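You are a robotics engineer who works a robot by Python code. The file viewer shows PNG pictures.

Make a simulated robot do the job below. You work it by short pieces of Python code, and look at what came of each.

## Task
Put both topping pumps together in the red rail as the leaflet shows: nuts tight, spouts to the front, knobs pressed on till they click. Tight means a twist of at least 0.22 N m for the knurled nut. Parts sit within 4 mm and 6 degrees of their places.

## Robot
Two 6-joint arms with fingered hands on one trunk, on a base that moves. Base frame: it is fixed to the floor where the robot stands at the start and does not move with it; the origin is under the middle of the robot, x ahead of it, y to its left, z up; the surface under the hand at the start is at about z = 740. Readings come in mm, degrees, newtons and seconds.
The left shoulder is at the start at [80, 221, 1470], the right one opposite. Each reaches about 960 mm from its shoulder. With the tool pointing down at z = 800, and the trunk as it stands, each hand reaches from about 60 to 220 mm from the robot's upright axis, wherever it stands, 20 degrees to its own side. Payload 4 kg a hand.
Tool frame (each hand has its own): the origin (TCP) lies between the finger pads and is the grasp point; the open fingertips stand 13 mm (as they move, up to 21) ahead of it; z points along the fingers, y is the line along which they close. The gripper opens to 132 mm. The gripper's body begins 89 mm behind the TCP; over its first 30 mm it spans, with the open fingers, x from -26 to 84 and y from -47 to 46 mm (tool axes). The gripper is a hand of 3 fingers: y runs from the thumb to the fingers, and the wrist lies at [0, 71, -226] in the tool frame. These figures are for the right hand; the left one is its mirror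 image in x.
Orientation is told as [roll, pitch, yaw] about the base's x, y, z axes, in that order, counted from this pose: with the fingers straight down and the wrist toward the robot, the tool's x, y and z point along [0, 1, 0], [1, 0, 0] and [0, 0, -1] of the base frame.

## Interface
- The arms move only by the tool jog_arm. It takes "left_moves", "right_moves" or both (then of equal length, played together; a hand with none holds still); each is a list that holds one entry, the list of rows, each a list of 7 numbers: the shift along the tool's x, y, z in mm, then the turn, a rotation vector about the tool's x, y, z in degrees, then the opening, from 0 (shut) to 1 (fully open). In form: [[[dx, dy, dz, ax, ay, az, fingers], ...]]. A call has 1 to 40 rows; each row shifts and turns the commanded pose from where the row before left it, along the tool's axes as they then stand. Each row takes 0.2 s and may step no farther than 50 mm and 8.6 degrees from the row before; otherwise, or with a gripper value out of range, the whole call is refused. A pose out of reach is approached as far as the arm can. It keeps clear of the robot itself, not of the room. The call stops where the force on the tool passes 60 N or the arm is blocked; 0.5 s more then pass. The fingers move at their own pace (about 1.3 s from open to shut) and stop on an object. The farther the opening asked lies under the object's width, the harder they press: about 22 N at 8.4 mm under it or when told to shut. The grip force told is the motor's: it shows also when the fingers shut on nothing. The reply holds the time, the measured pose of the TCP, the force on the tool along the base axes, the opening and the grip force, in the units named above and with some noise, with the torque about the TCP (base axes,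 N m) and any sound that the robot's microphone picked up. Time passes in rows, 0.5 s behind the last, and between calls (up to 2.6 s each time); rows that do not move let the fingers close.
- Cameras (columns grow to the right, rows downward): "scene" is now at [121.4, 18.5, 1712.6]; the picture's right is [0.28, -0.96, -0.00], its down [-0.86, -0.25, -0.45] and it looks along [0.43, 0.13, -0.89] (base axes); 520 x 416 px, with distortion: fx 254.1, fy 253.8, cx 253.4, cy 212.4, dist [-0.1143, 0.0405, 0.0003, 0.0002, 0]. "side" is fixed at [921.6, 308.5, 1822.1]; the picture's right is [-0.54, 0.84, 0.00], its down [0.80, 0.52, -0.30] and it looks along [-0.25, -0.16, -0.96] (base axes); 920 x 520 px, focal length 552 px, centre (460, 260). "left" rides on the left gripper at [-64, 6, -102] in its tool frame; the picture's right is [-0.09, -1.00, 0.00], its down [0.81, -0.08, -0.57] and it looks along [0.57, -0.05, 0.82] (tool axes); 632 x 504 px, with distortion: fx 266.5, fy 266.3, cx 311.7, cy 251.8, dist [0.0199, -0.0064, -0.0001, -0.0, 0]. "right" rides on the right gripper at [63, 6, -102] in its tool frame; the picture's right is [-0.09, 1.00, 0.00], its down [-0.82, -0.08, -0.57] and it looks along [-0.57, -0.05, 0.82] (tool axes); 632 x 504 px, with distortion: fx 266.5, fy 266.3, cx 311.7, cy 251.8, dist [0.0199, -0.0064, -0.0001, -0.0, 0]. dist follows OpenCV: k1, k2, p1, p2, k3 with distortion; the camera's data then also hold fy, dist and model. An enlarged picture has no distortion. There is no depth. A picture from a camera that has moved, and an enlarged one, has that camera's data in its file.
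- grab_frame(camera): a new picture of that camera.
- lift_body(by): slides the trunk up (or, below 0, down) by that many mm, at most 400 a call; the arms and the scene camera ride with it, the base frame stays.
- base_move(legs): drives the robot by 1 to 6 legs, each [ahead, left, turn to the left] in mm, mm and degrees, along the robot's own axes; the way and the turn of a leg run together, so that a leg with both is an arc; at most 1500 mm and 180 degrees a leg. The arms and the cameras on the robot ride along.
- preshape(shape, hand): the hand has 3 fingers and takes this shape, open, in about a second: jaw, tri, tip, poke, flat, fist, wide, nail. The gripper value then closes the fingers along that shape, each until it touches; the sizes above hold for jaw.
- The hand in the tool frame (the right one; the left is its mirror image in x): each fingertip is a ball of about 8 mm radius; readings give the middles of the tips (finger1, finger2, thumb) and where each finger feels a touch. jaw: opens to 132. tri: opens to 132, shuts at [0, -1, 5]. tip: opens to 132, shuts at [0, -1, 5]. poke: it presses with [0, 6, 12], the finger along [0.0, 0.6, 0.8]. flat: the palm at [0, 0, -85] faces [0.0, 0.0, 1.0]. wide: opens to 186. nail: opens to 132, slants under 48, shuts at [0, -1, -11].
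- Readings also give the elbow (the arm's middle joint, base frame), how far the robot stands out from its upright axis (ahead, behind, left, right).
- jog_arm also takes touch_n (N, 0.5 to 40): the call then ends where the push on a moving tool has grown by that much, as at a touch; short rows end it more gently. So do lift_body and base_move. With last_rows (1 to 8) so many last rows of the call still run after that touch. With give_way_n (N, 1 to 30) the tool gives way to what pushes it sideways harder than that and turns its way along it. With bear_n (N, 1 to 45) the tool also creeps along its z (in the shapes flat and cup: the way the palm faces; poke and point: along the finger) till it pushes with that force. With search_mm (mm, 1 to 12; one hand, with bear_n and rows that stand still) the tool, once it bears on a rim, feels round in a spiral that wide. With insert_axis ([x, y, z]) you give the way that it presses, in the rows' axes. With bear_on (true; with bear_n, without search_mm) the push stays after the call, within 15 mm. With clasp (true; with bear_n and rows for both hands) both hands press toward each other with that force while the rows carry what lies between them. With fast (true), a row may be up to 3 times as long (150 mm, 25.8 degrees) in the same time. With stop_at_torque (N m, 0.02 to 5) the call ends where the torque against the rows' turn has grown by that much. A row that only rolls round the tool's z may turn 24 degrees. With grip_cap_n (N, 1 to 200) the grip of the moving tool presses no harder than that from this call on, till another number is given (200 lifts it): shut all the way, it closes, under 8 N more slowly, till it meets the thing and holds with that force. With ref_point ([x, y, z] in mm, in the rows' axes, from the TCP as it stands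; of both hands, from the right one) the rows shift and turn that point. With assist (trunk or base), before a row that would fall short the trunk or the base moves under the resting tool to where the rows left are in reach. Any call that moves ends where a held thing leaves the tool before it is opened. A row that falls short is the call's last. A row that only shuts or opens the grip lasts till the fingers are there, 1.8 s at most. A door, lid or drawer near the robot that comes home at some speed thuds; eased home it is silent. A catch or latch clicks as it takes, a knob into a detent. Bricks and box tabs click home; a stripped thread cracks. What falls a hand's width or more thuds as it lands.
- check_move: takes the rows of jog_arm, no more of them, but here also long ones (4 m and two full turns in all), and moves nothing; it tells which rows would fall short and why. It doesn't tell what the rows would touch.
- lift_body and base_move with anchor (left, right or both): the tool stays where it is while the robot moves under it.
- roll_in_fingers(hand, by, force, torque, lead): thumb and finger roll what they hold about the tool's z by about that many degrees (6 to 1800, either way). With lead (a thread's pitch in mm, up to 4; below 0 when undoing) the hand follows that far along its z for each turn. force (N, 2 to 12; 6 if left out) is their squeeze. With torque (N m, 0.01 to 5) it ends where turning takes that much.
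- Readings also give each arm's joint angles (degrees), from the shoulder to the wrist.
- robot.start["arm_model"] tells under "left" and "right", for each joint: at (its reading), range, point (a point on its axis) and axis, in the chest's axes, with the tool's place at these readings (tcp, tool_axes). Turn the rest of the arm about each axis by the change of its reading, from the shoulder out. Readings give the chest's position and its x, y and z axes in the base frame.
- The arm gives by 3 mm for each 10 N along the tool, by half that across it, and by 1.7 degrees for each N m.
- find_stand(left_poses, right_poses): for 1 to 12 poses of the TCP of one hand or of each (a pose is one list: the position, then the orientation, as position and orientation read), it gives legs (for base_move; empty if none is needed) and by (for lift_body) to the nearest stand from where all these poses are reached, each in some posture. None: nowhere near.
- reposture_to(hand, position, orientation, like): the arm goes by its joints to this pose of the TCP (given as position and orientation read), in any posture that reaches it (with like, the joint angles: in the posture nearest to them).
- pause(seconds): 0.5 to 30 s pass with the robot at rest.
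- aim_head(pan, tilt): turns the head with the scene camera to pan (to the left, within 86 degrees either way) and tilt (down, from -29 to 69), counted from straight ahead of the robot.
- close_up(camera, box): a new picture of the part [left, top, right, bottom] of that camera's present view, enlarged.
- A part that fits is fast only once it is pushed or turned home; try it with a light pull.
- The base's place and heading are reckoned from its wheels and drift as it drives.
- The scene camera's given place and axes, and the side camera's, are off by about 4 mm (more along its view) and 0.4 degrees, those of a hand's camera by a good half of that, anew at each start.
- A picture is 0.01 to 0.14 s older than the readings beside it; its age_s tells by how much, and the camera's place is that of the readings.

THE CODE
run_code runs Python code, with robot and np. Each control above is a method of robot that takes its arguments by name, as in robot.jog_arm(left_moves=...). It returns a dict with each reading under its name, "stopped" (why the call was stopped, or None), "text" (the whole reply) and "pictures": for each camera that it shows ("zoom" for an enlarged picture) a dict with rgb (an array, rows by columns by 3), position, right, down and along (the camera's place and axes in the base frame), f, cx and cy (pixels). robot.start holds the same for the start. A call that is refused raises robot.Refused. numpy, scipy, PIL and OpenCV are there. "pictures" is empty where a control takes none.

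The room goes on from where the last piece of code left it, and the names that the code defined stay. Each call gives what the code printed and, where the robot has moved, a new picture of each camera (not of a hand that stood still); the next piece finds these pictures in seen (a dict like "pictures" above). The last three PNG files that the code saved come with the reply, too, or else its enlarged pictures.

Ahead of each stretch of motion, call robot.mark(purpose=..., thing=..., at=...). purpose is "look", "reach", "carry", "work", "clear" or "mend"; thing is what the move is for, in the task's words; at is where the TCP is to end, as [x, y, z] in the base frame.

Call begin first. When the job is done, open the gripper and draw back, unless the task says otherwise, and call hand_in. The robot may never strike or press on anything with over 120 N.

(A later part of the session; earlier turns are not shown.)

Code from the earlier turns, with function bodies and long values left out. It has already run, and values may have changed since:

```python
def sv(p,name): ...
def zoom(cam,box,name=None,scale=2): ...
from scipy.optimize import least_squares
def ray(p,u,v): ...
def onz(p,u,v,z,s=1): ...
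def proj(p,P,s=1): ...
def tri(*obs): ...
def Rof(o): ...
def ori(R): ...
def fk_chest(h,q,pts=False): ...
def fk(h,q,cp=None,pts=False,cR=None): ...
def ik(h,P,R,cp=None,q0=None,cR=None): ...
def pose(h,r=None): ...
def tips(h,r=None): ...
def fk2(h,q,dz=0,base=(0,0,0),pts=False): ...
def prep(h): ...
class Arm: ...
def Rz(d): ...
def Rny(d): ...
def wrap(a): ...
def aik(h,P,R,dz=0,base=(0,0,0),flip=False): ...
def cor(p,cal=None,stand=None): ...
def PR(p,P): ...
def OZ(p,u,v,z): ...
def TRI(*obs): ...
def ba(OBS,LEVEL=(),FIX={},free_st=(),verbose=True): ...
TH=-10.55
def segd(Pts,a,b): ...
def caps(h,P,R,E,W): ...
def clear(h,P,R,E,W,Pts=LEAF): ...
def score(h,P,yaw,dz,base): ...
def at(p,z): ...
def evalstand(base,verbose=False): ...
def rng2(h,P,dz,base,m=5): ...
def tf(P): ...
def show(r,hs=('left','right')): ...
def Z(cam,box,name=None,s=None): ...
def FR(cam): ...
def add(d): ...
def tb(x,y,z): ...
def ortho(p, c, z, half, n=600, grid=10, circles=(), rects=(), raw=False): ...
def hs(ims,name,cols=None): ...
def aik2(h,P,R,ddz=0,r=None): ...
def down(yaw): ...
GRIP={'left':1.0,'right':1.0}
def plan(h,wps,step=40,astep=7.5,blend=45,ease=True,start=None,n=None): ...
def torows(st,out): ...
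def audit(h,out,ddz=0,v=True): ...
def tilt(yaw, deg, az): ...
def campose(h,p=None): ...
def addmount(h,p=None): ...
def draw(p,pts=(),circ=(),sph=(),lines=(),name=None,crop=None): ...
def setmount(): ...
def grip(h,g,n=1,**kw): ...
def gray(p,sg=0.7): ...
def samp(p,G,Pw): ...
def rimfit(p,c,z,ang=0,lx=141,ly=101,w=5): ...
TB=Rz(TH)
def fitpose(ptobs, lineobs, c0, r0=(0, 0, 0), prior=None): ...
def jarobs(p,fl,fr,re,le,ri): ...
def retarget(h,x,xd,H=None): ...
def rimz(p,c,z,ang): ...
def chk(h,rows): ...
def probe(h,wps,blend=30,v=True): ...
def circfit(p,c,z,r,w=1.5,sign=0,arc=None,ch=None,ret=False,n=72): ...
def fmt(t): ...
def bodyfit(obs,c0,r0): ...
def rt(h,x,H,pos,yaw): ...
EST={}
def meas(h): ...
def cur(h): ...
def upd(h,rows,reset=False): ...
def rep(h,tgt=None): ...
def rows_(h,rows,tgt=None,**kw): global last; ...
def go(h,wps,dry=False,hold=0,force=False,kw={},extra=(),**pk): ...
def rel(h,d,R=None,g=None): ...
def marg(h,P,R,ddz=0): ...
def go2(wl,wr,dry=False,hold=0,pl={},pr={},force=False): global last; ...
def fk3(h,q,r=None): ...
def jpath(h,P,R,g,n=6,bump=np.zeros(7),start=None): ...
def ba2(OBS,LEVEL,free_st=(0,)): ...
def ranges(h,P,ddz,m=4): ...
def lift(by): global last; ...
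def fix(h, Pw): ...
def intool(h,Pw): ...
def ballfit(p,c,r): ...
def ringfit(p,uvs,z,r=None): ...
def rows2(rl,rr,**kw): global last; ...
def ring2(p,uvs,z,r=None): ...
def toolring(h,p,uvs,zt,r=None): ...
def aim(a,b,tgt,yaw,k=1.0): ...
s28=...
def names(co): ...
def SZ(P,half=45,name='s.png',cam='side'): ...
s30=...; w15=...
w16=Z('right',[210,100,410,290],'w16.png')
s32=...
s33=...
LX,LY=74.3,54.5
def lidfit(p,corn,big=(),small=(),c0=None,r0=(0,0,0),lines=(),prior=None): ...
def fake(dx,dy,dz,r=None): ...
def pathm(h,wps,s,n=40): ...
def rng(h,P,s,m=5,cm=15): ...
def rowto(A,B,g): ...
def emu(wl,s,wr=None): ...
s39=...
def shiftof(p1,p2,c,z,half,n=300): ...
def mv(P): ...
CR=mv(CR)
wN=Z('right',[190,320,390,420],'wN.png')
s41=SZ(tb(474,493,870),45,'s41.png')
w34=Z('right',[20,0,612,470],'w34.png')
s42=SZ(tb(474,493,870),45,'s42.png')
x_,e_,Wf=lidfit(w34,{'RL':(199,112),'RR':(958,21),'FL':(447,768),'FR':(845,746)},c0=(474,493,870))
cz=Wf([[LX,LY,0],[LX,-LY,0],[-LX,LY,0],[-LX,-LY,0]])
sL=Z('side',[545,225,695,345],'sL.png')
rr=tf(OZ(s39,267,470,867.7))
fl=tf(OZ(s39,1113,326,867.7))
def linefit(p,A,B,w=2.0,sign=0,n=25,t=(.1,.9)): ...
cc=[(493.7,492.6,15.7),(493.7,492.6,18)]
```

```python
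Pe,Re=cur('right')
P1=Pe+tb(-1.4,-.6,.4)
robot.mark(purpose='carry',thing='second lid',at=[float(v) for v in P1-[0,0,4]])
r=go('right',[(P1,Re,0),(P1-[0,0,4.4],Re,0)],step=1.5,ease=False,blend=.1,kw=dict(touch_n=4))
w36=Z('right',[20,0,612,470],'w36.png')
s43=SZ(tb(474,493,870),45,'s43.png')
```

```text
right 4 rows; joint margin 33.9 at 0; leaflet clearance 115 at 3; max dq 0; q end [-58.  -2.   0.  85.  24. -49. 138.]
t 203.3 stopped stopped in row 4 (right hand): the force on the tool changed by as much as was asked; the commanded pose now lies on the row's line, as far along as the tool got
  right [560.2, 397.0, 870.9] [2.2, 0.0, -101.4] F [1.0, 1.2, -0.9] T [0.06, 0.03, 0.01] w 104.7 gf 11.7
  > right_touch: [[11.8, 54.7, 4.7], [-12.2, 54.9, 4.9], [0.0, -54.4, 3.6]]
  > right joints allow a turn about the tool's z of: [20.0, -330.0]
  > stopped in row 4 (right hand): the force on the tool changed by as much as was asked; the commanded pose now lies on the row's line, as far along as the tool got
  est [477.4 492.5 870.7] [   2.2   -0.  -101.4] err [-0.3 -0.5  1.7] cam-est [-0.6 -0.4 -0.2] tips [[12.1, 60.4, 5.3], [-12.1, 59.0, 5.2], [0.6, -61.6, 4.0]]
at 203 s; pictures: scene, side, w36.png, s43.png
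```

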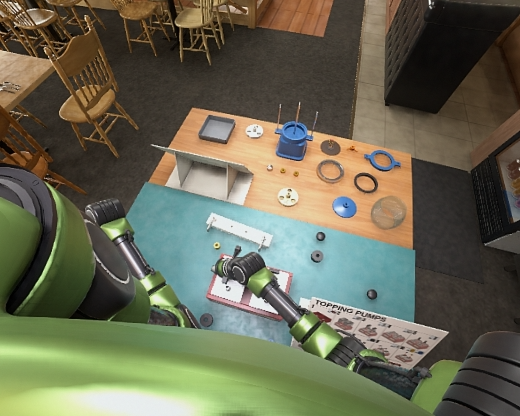

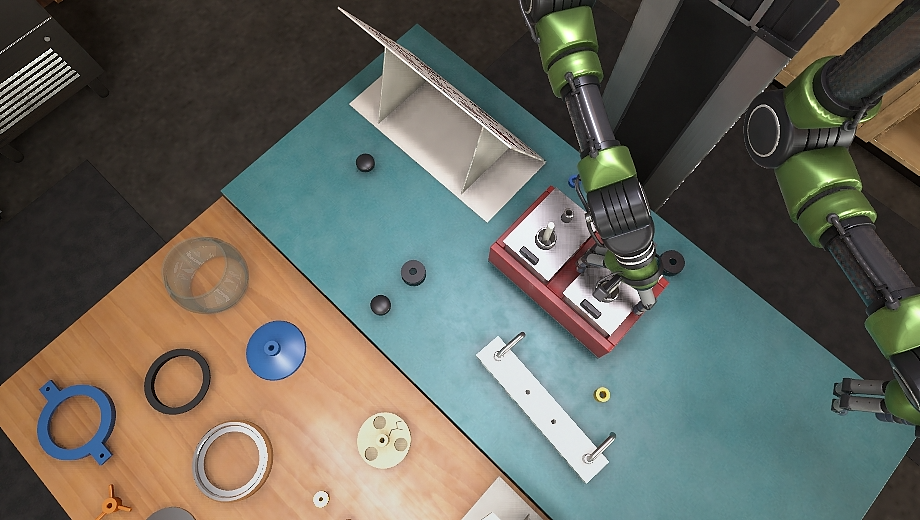

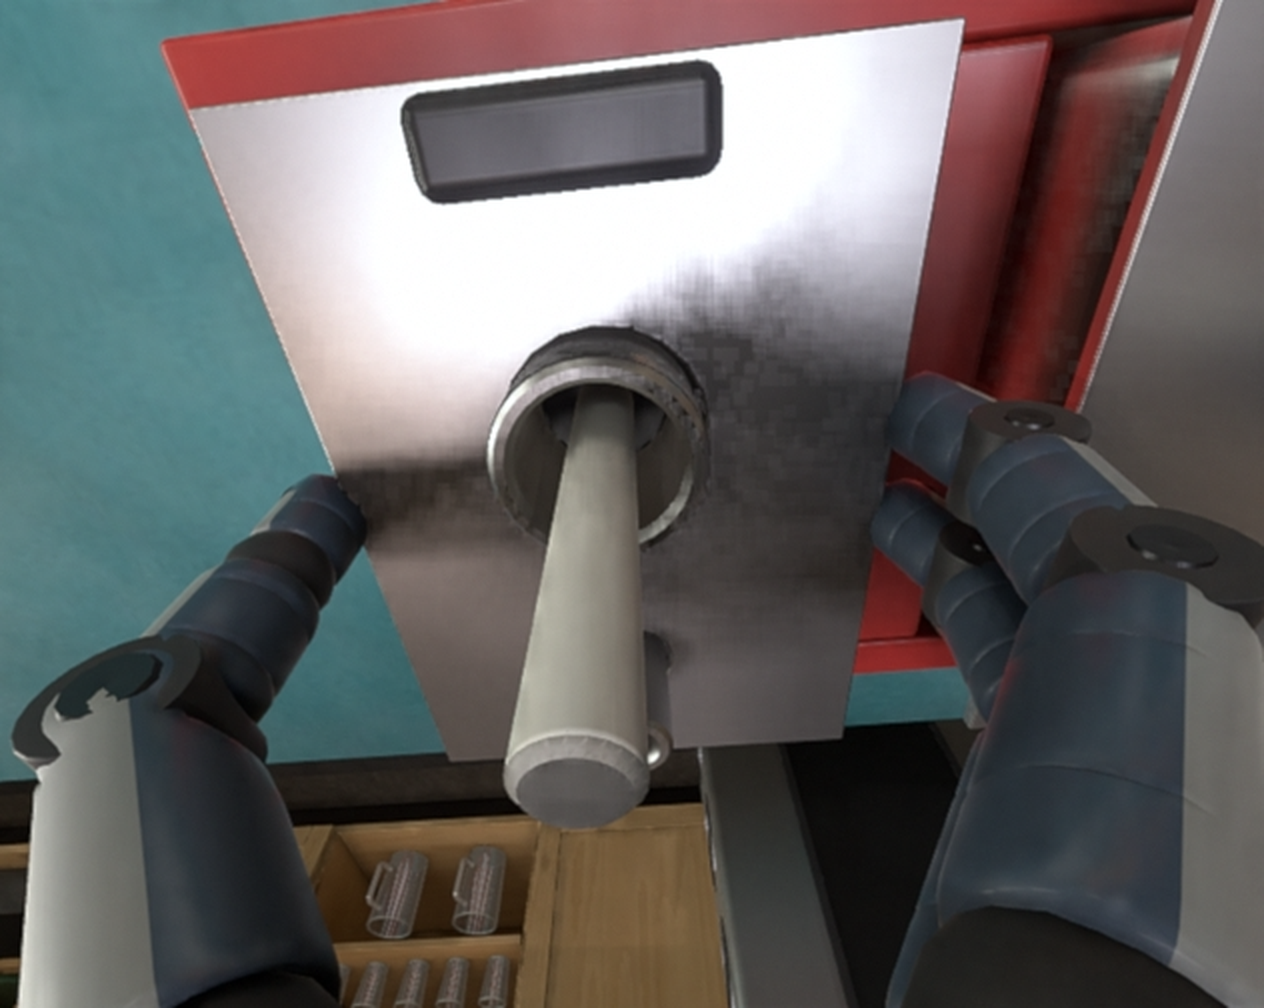

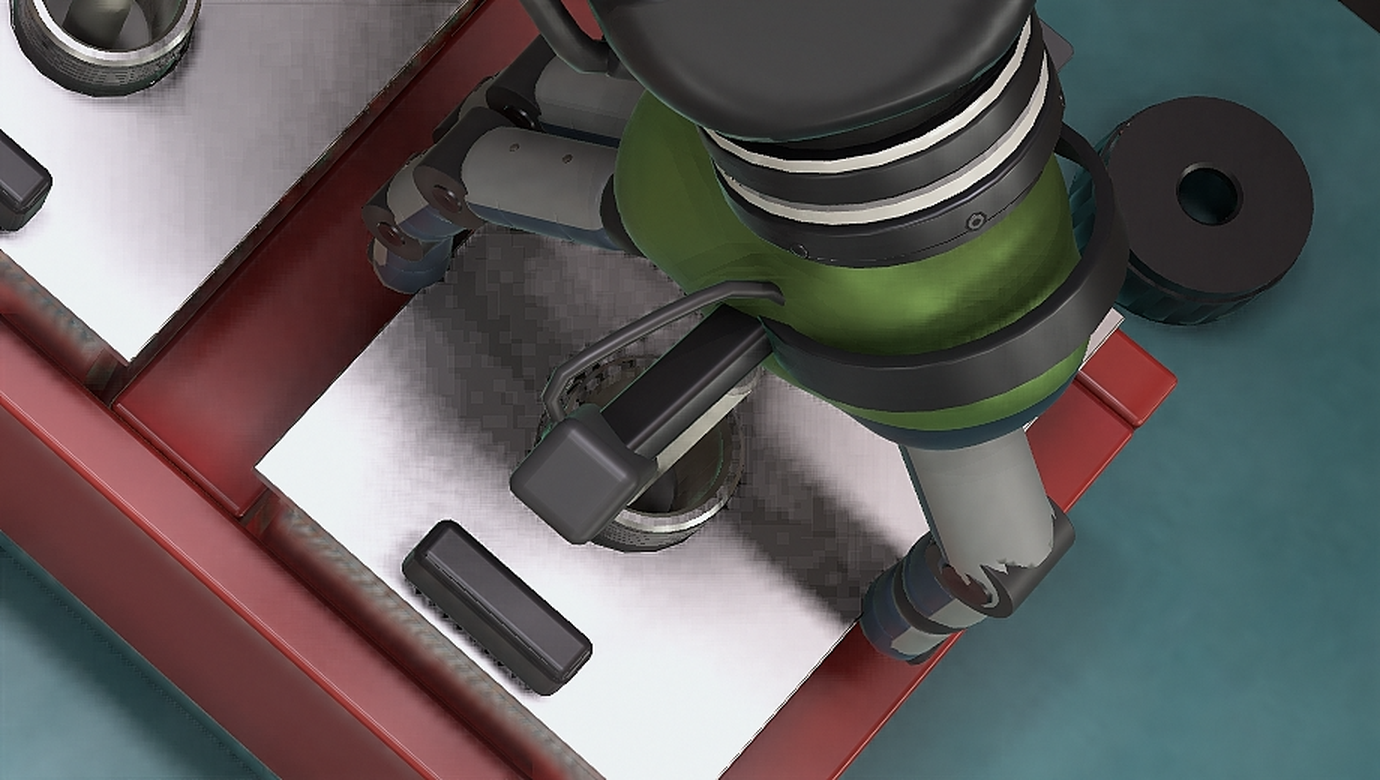

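```python
x_,e_,Wf=lidfit(w36,{'RL':(191,110),'RR':(963,19),'FL':(449,761),'FR':(842,739)},c0=(474,493,868))
print(x_,e_)
if abs(x_[4])<.8 and x_[2]<869.3:
    Pa,Ra=cur('right'); RN=down(TH-95); HN=tb(684,186.5,800)
    wp=[(at(Pa,985),Ra,.92),(tb(610,330,940),RN,.92),(at(HN,840),RN,.92),(HN,RN,.92)]
    if go('right',wp,dry=True,step=45,blend=25):
        robot.mark(purpose='clear',thing='second lid',at=[float(v) for v in at(Pa,985)])
        grip('right',.92)
        robot.mark(purpose='reach',thing='knurled nut',at=[float(v) for v in at(HN,758)])
        go('right',wp,step=45,blend=25)
        last=robot.preshape(shape='tip',hand='right'); GRIP['right']=1.0; print(last['text'])
        s44=SZ(tb(474,493,870),45,'s44.png')
        w37=Z('right',[210,100,410,290],'w37.png')
```

```text
[471.9 492.7 868.9  -0.1   0.3  -0.8] 0.07352445520590187
right 14 rows; joint margin 20.0 at 13; leaflet clearance 78 at 13; max dq 9; q end [ -0.   9.   0.  59.  43. -70.  79.]
t 204.4 stopped None
  right [559.8, 395.8, 871.4] [2.3, -0.1, -101.4] F [0.3, -0.3, 0.1] T [0.0, 0.01, -0.01] w 120.6 gf 0.1
  > right joints allow a turn about the tool's z of: [20.0, -330.0]
  est [477.5 492.4 870.6] [   2.2   -0.1 -101.4]  cam-est [-0.1  0.3 -1.3] tips [[11.7, 68.6, 4.9], [-12.4, 69.0, 5.1], [0.1, -70.0, 3.4]]
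right 14 rows; joint margin 20.0 at 13; leaflet clearance 78 at 13; max dq 9; q end [ -0.   9.   0.  59.  43. -70.  79.]
t 207.7 stopped None
  right [707.9, 55.4, 799.6] [-0.2, 0.1, -105.3] F [0.5, 0.7, -1.2] T [0.03, -0.01, 0.02] w 120.6 gf 0.2
  > right joints allow a turn about the tool's z of: [70.0, -280.0]
  est [684.9 184.7 799.5] [  -0.2    0.  -105.4] err [ 0.9 -1.8 -0.5] cam-est [-0.1 -0.9 -0.5] tips [[11.7, 68.6, 4.9], [-12.4, 69.0, 5.1], [0.1, -70.0, 3.4]]
t: 208.6
left_position: [580.2, 767.0, 1016.3]
left_orientation: [0.0, 0.0, -76.0]
left_force: [0.0, -0.3, -0.3]
left_torque: [0.01, 0.0, 0.01]
left_grip_width: 38.3
left_gripper_force: 0.0
left_shape: jaw
left_fingertips: [[-12.4, 27.7, 5.3], [11.7, 27.1, 4.5], [-0.2, -29.0, 4.2]]
left_joint angles: [53.0, -12.0, 0.0, 119.1, -34.6, -86.1, -122.5]
left_elbow: [346.4, 469.6, 1176.4]
right_position: [706.4, 56.8, 799.1]
right_orientation: [-0.1, 0.0, -105.4]
right_force: [0.0, -0.7, -0.4]
right_torque: [0.01, 0.01, 0.0]
right_grip_width: 130.4
right_gripper_force: 0.0
right_shape: tip
right_fingertips: [[12.1, 73.8, 5.3], [-11.5, 73.5, 5.4], [-0.6, -75.1, 4.0]]
right_joint angles: [0.3, 9.3, 0.0, 58.6, 42.9, -70.5, 78.6]
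right_elbow: [388.1, 46.1, 1189.6]
trunk travel left (down, up): [-806.0, 34.0]
robot x, y, heading: [258.1, 296.1, -10.7]
stands out: [576.0, 290.0, 590.0, 292.0]
chest position: [258.9, 295.8, 1554.0]
chest axes: [[0.9826, -0.1858, -0.0015], [0.1858, 0.9826, -0.0004], [0.0015, 0.0001, 1.0]]
head pan, tilt: [16.1, 62.5]
at 209 s; pictures: scene, right, side, s44.png, w37.png
```

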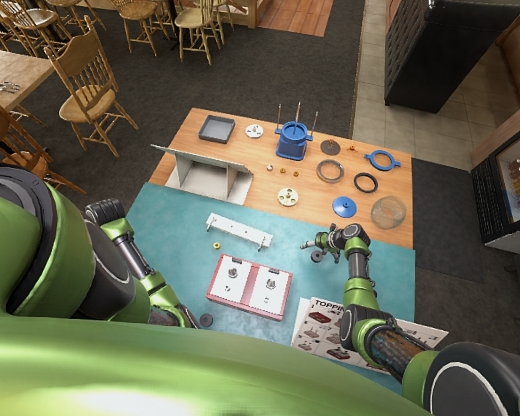

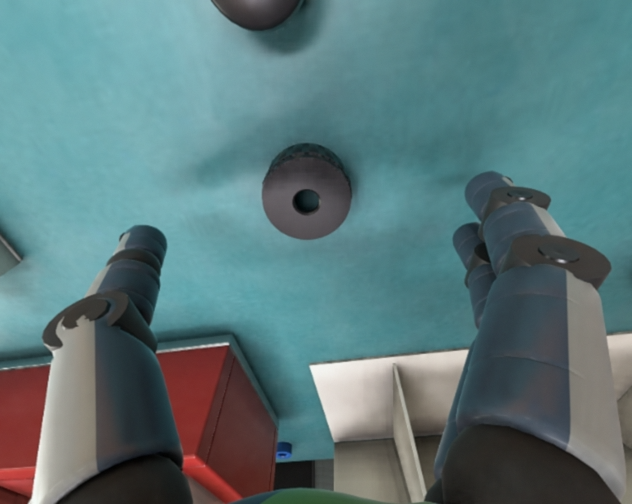

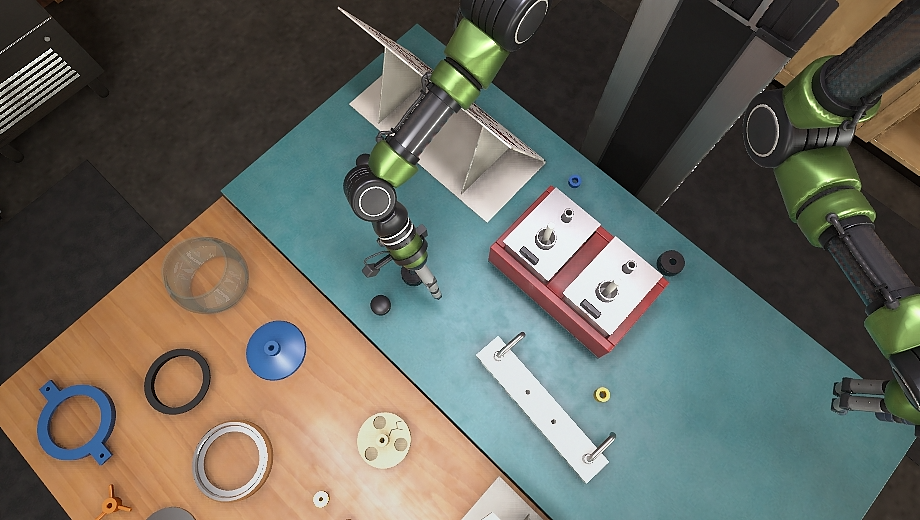

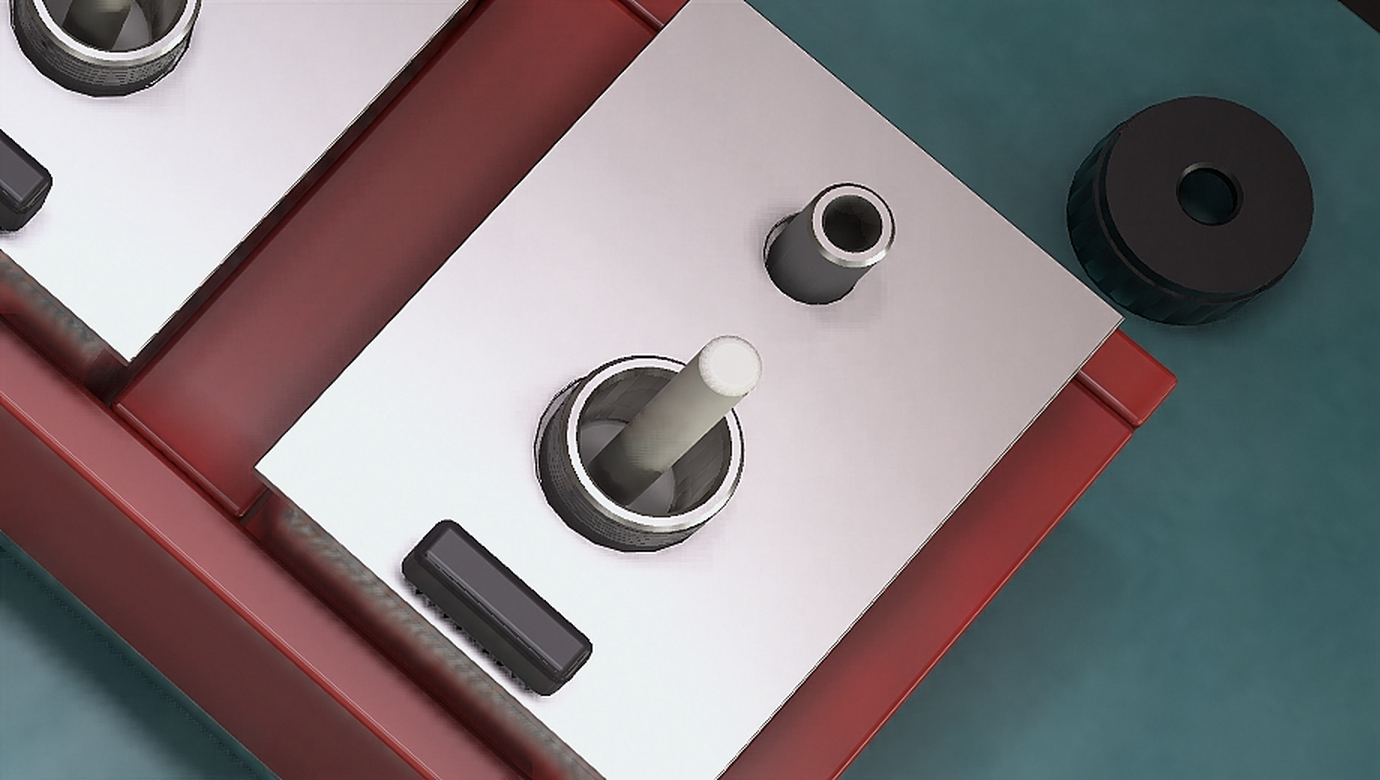

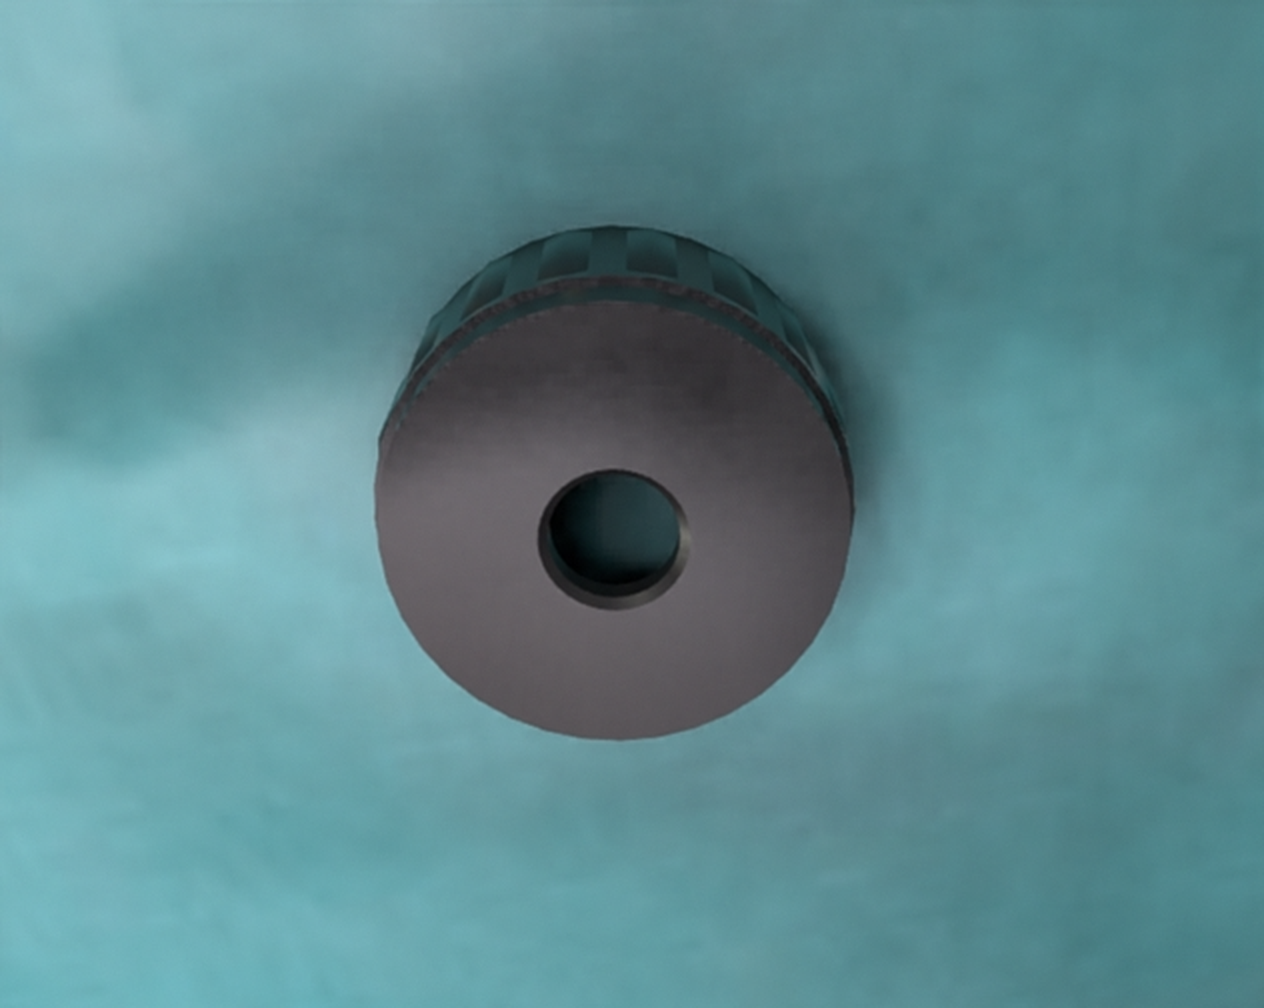

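```python
print(tf(TRI((w37,614,540),(wN,934,602))[0]),TRI((w37,614,540),(wN,934,602))[1])
top=[(378,520),(850,520),(616,301),(620,740),(450,358),(782,358),(440,662),(795,662)]
hole=[(538,540),(690,540),(614,469),(615,610),(560,490),(668,490),(560,588),(669,589)]
for z_ in (763,765,767): print(z_,ringfit(w37,top,z_),ringfit(w37,hole,z_),ringfit(wN,[(747,594),(1122,590),(935,496),(935,698),(800,530),(1070,528),(800,664),(1070,660)],z_))
print('bottom',ringfit(w37,[(612,226),(500,258),(735,262),(430,325),(800,325)],740),ringfit(wN,[(935,322),(800,352),(1050,355),(745,410),(1097,415)],740))
print('knurl top',[ringfit(w37,[(612,277),(500,303),(735,307),(400,400),(830,400)],z_) for z_ in (758,760)])
print('hole inner',ringfit(w37,[(549,530),(679,530),(614,473),(614,595),(570,580),(660,578)],763.5))
```

```text
[685.4 185.1 765.4] [0.1, 0.1]
763 [684.2 185.2  24.2] [684.  185.4   7.8] [685.5 189.5  23.9]
765 [685.1 185.   23.8] [684.9 185.2   7.7] [685.5 185.8  23.5]
767 [686.  184.8  23.5] [685.8 185.    7.6] [685.5 182.1  23.1]
bottom [684.3 185.4  25.2] [685.8 187.7  24.9]
knurl top [array([683.7, 185.3,  25.4]), array([684.5, 185.1,  25. ])]
hole inner [684.8 185.2   6.7]
at 209 s; pictures: none, as the robot has not moved
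```

```python
EST['right']=meas('right')
Pg=fix('right',tb(685.0,185.1,758.3))-RN@np.array([0,1.0,0])
robot.mark(purpose='reach',thing='knurled nut',at=[float(v) for v in Pg])
r=go('right',[(at(Pg,782),RN,.6),(Pg,RN,.46)],step=11)
w38=Z('right',[190,120,430,340],'w38.png')
```

```text
right 6 rows; joint margin 8.4 at 5; leaflet clearance 78 at 2; max dq 4; q end [ -0.  15.   0.  43.  46. -63.  71.]
t 210.3 stopped None
  right [707.5, 58.8, 759.5] [0.1, 0.1, -106.0] F [0.0, -0.1, 0.0] T [0.01, 0.0, -0.01] w 55.6 gf 0.0
  > right joints allow a turn about the tool's z of: [60.0, -40.0]
  est [684.8 186.8 758.9] [   0.     0.  -105.7] err [-0.   0.1  0.3] cam-est [-0.1  0.1  0.8] tips [[12.0, 36.9, 5.6], [-11.6, 36.3, 5.5], [-0.6, -38.0, 3.7]]
at 210 s; pictures: scene, right, side, w38.png
```

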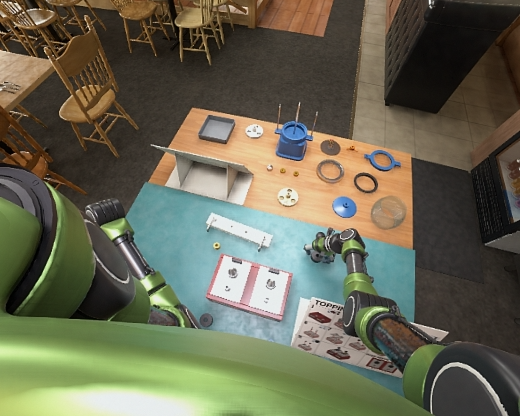

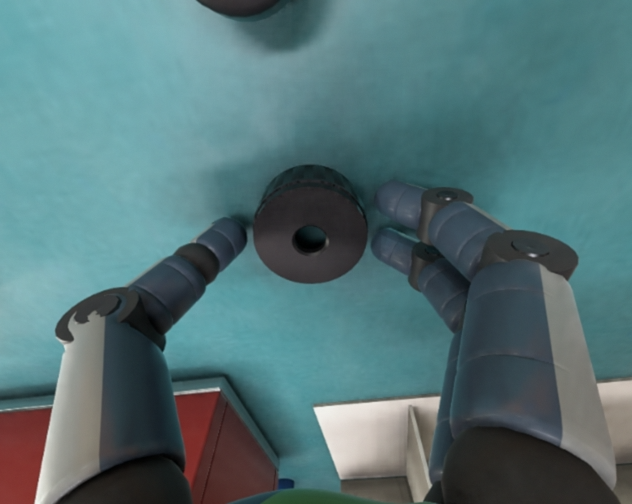

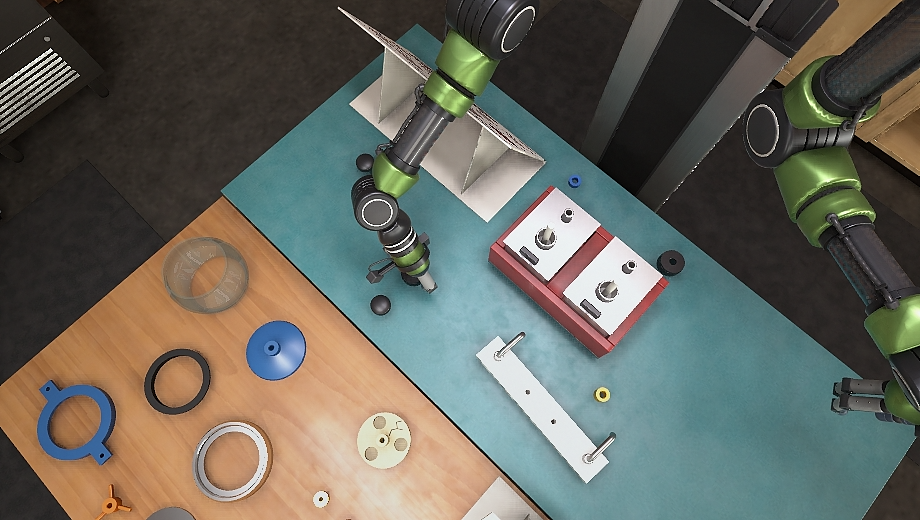

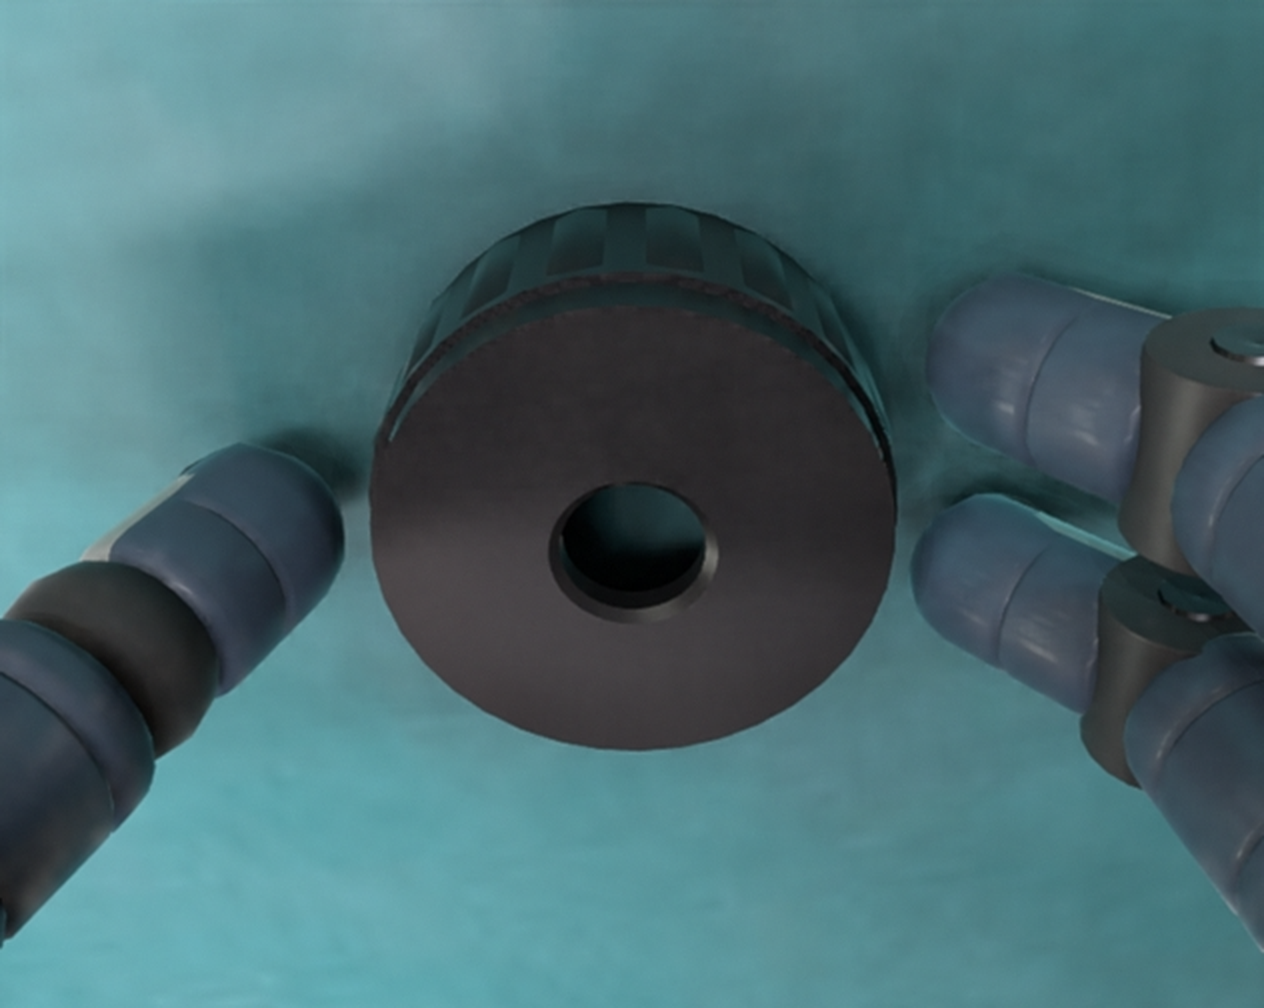

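```python
top=[(372,520),(895,520),(635,305),(638,751),(450,375),(815,375),(440,680),(830,680)]
hole=[(548,552),(719,552),(634,480),(634,624),(574,502),(694,502),(574,603),(694,603)]
for z_ in (-7,-6,-5): print(toolring('right',w38,top,z_),toolring('right',w38,hole,z_))
nt,_=toolring('right',w38,hole,-5.8)
if abs(nt[0])<1.0 and abs(nt[1]-1)<1.3:
    r=rows_('right',[[0,0,0,0,0,0,0]]*2,grip_cap_n=10)
    ok_=all(t is not None and len(t)==3 for t in (last.get('right_touch') or [None]))
    if ok_:
        Pa,Ra=cur('right')
        robot.mark(purpose='carry',thing='knurled nut',at=[float(v) for v in at(CR,895)])
        r=go('right',[(Pa+[0,0,25],RN,0)],step=12)
    w39=Z('right',[190,120,430,340],'w39.png')
```

```text
(array([ 1.1,  1. , -7. ]), np.float64(23.36)) (array([ 1.3,  1. , -7. ]), np.float64(7.64))
(array([ 0.4,  0.9, -6. ]), np.float64(23.61)) (array([ 0.7,  0.9, -6. ]), np.float64(7.72))
(array([-0.2,  0.9, -5. ]), np.float64(23.86)) (array([ 0.1,  0.9, -5. ]), np.float64(7.8))
t 211.8 stopped None
  right [707.2, 58.9, 759.3] [0.1, 0.1, -106.0] F [-0.9, 0.3, -0.3] T [0.02, 0.0, 0.0] w 44.3 gf 10.1
  > right_touch: [[9.7, 25.1, 5.5], [-8.8, 24.2, 5.3], [1.0, -23.8, 3.6]]
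  > right joints allow a turn about the tool's z of: [60.0, -40.0]
  est [684.7 186.9 759.1] [   0.     0.1 -105.8]  cam-est [-0.3  0.1  0.5] tips [[12.2, 30.3, 4.5], [-11.8, 29.5, 5.1], [0.2, -29.3, 3.6]]
right 4 rows; joint margin 10.1 at 0; leaflet clearance 77 at 1; max dq 4; q end [ -0.  11.   0.  53.  44. -67.  76.]
t 213.1 stopped None
  right [707.4, 59.3, 784.3] [0.0, 0.3, -105.5] F [1.0, 0.0, -0.8] T [0.02, 0.02, -0.02] w 44.6 gf 9.4
  > right_touch: [[9.9, 24.4, 4.9], [-9.7, 23.5, 4.6], [1.0, -22.6, 2.6]]
  > right joints allow a turn about the tool's z of: [70.0, -70.0]
  est [684.4 187.3 784.1] [  -0.     0.1 -105.6] err [-0.3  0.4  0. ] cam-est [-1.5  1.3  0. ] tips [[12.2, 30.3, 4.5], [-11.8, 29.5, 5.1], [0.2, -29.3, 3.6]]
at 213 s; pictures: scene, right, side, w39.png
```

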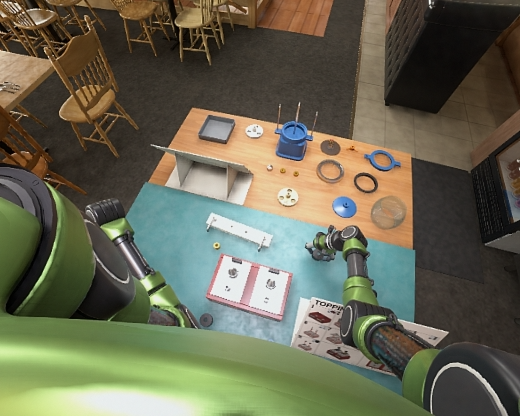

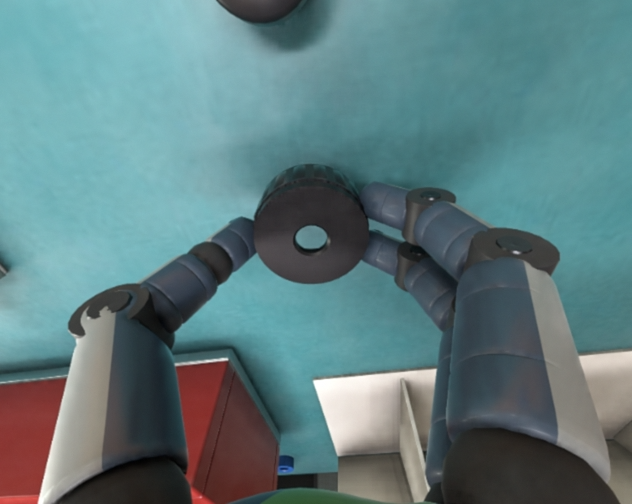

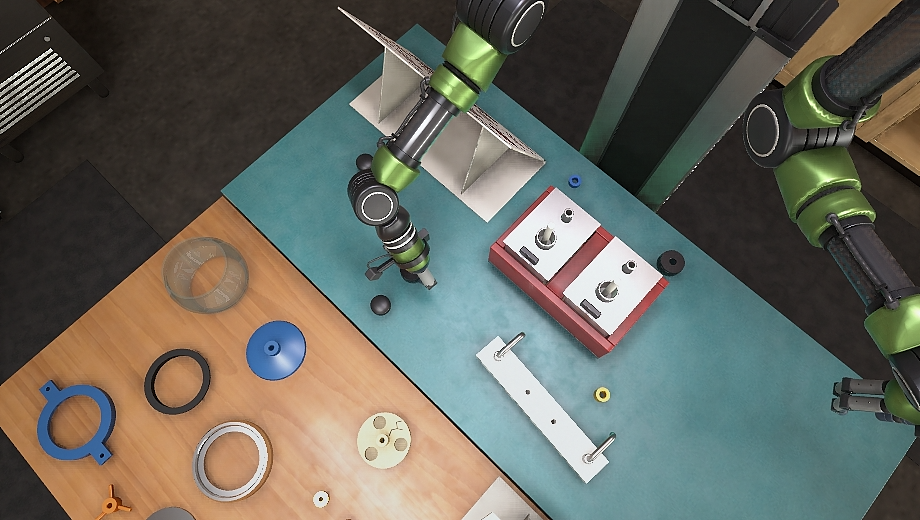

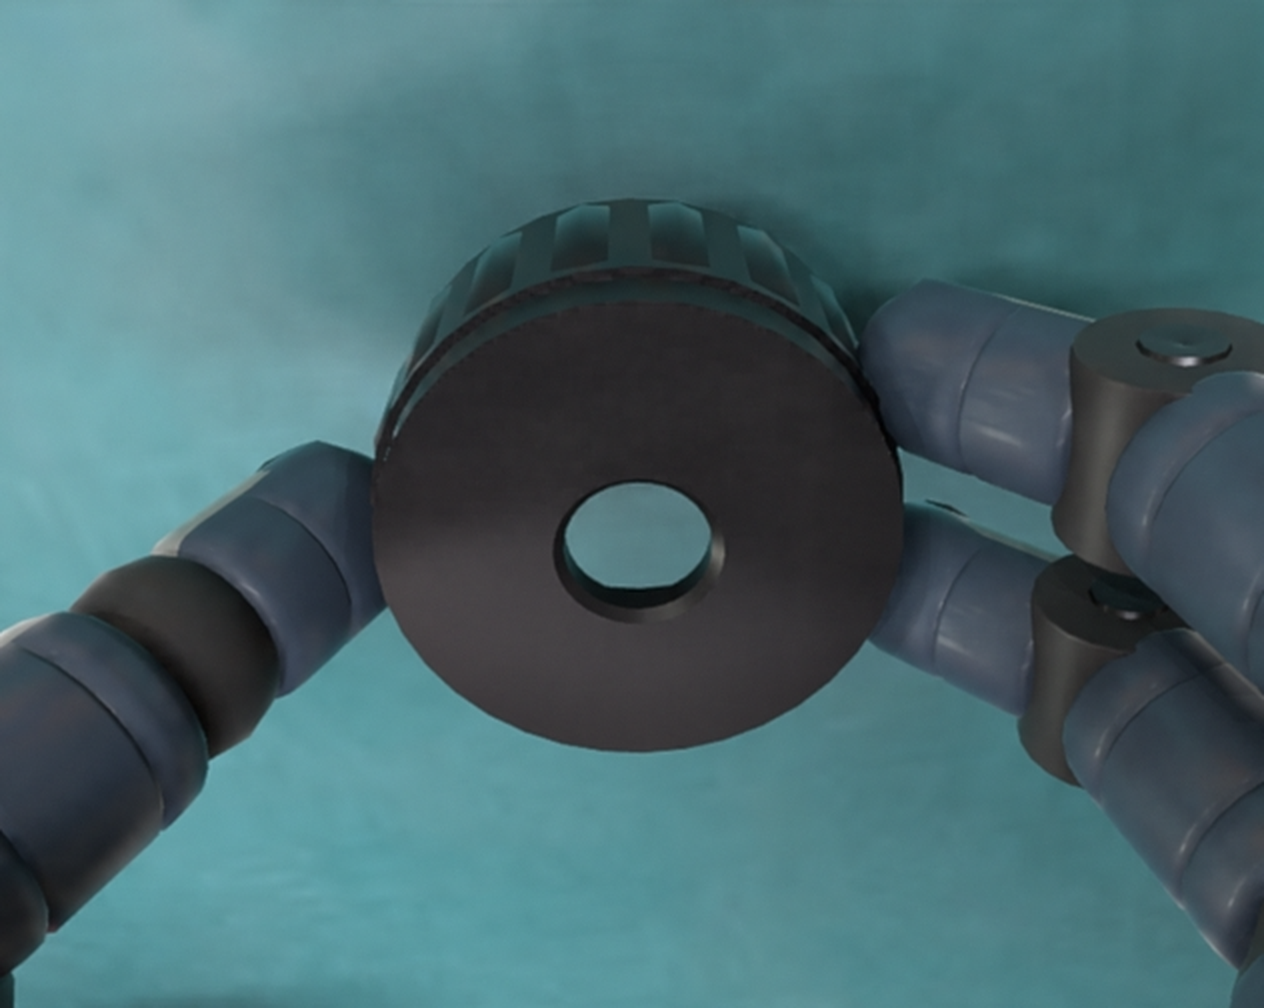

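```python
top=[(374,520),(903,520),(638,300),(640,752),(453,371),(820,371),(442,680),(835,680)]
hole=[(553,550),(725,550),(639,478),(639,623),(579,500),(699,500),(579,602),(699,602)]
print(toolring('right',w39,top,-6.5),toolring('right',w39,hole,-6.5))
NT=np.array([.9,1.3,-6.5])
rodR=OZ(s39,683,332,942.5); print('rod R',tf(rodR), 'rod L',tf(OZ(s44,730,367,942.5)))
RN2=down(TH-60); HR=at(rodR,950)-RN2@(NT*[1,1,0])
wr=[(tb(670,200,860),RN,0),(tb(580,300,975),down(TH-72),0),(at(HR,982),RN2,0),(HR,RN2,0)]
st,out=plan('right',wr,start=cur('right'),step=40,blend=18)
print([tuple(int(v) for v in tf(P_)) for P_,R_,g_ in out])
if go('right',wr,dry=True,step=40,blend=18):
    robot.mark(purpose='carry',thing='knurled nut',at=[float(v) for v in HR])
    r=go('right',wr,step=40,blend=18)
    w40=Z('right',[240,150,380,290],'w40.png')
    s45=SZ(at(CR,940),40,'s45.png')
```

```text
(array([ 0.9,  1.4, -6.5]), np.float64(23.71)) (array([ 1.1,  1.5, -6.5]), np.float64(7.71))
rod R [492.8 348.3 942.5] rod L [493.8 492.6 942.5]
[(680, 190, 803), (674, 196, 837), (662, 207, 868), (644, 227, 892), (626, 247, 915), (608, 268, 938), (590, 288, 961), (565, 307, 976), (534, 325, 978), (503, 342, 980), (491, 349, 962), (491, 349, 950)]
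right 12 rows; joint margin 18.2 at 7; leaflet clearance 78 at 0; max dq 11; q end [-35. -12.   0. 108.  40. -91.  97.]
right 12 rows; joint margin 18.2 at 7; leaflet clearance 78 at 0; max dq 11; q end [-35. -12.   0. 108.  40. -91.  97.]
t 216.1 stopped None
  right [545.1, 253.7, 949.7] [0.0, -0.1, -70.5] F [0.0, 0.0, -0.2] T [-0.02, -0.01, 0.03] w 44.1 gf 9.3
  > right_touch: [[9.4, 25.4, 4.9], [-9.1, 23.6, 5.4], [0.8, -23.4, 2.8]]
  > right joints allow a turn about the tool's z of: [60.0, -30.0]
  est [489.8 348.9 949.8] [  0.   -0.1 -70.5] err [-1.6 -0.1 -0.2] cam-est [-1.1 -0.4 -0.1] tips [[12.2, 30.3, 4.5], [-11.8, 29.5, 5.1], [0.2, -29.3, 3.6]]
at 216 s; pictures: scene, right, side, w40.png, s45.png
```

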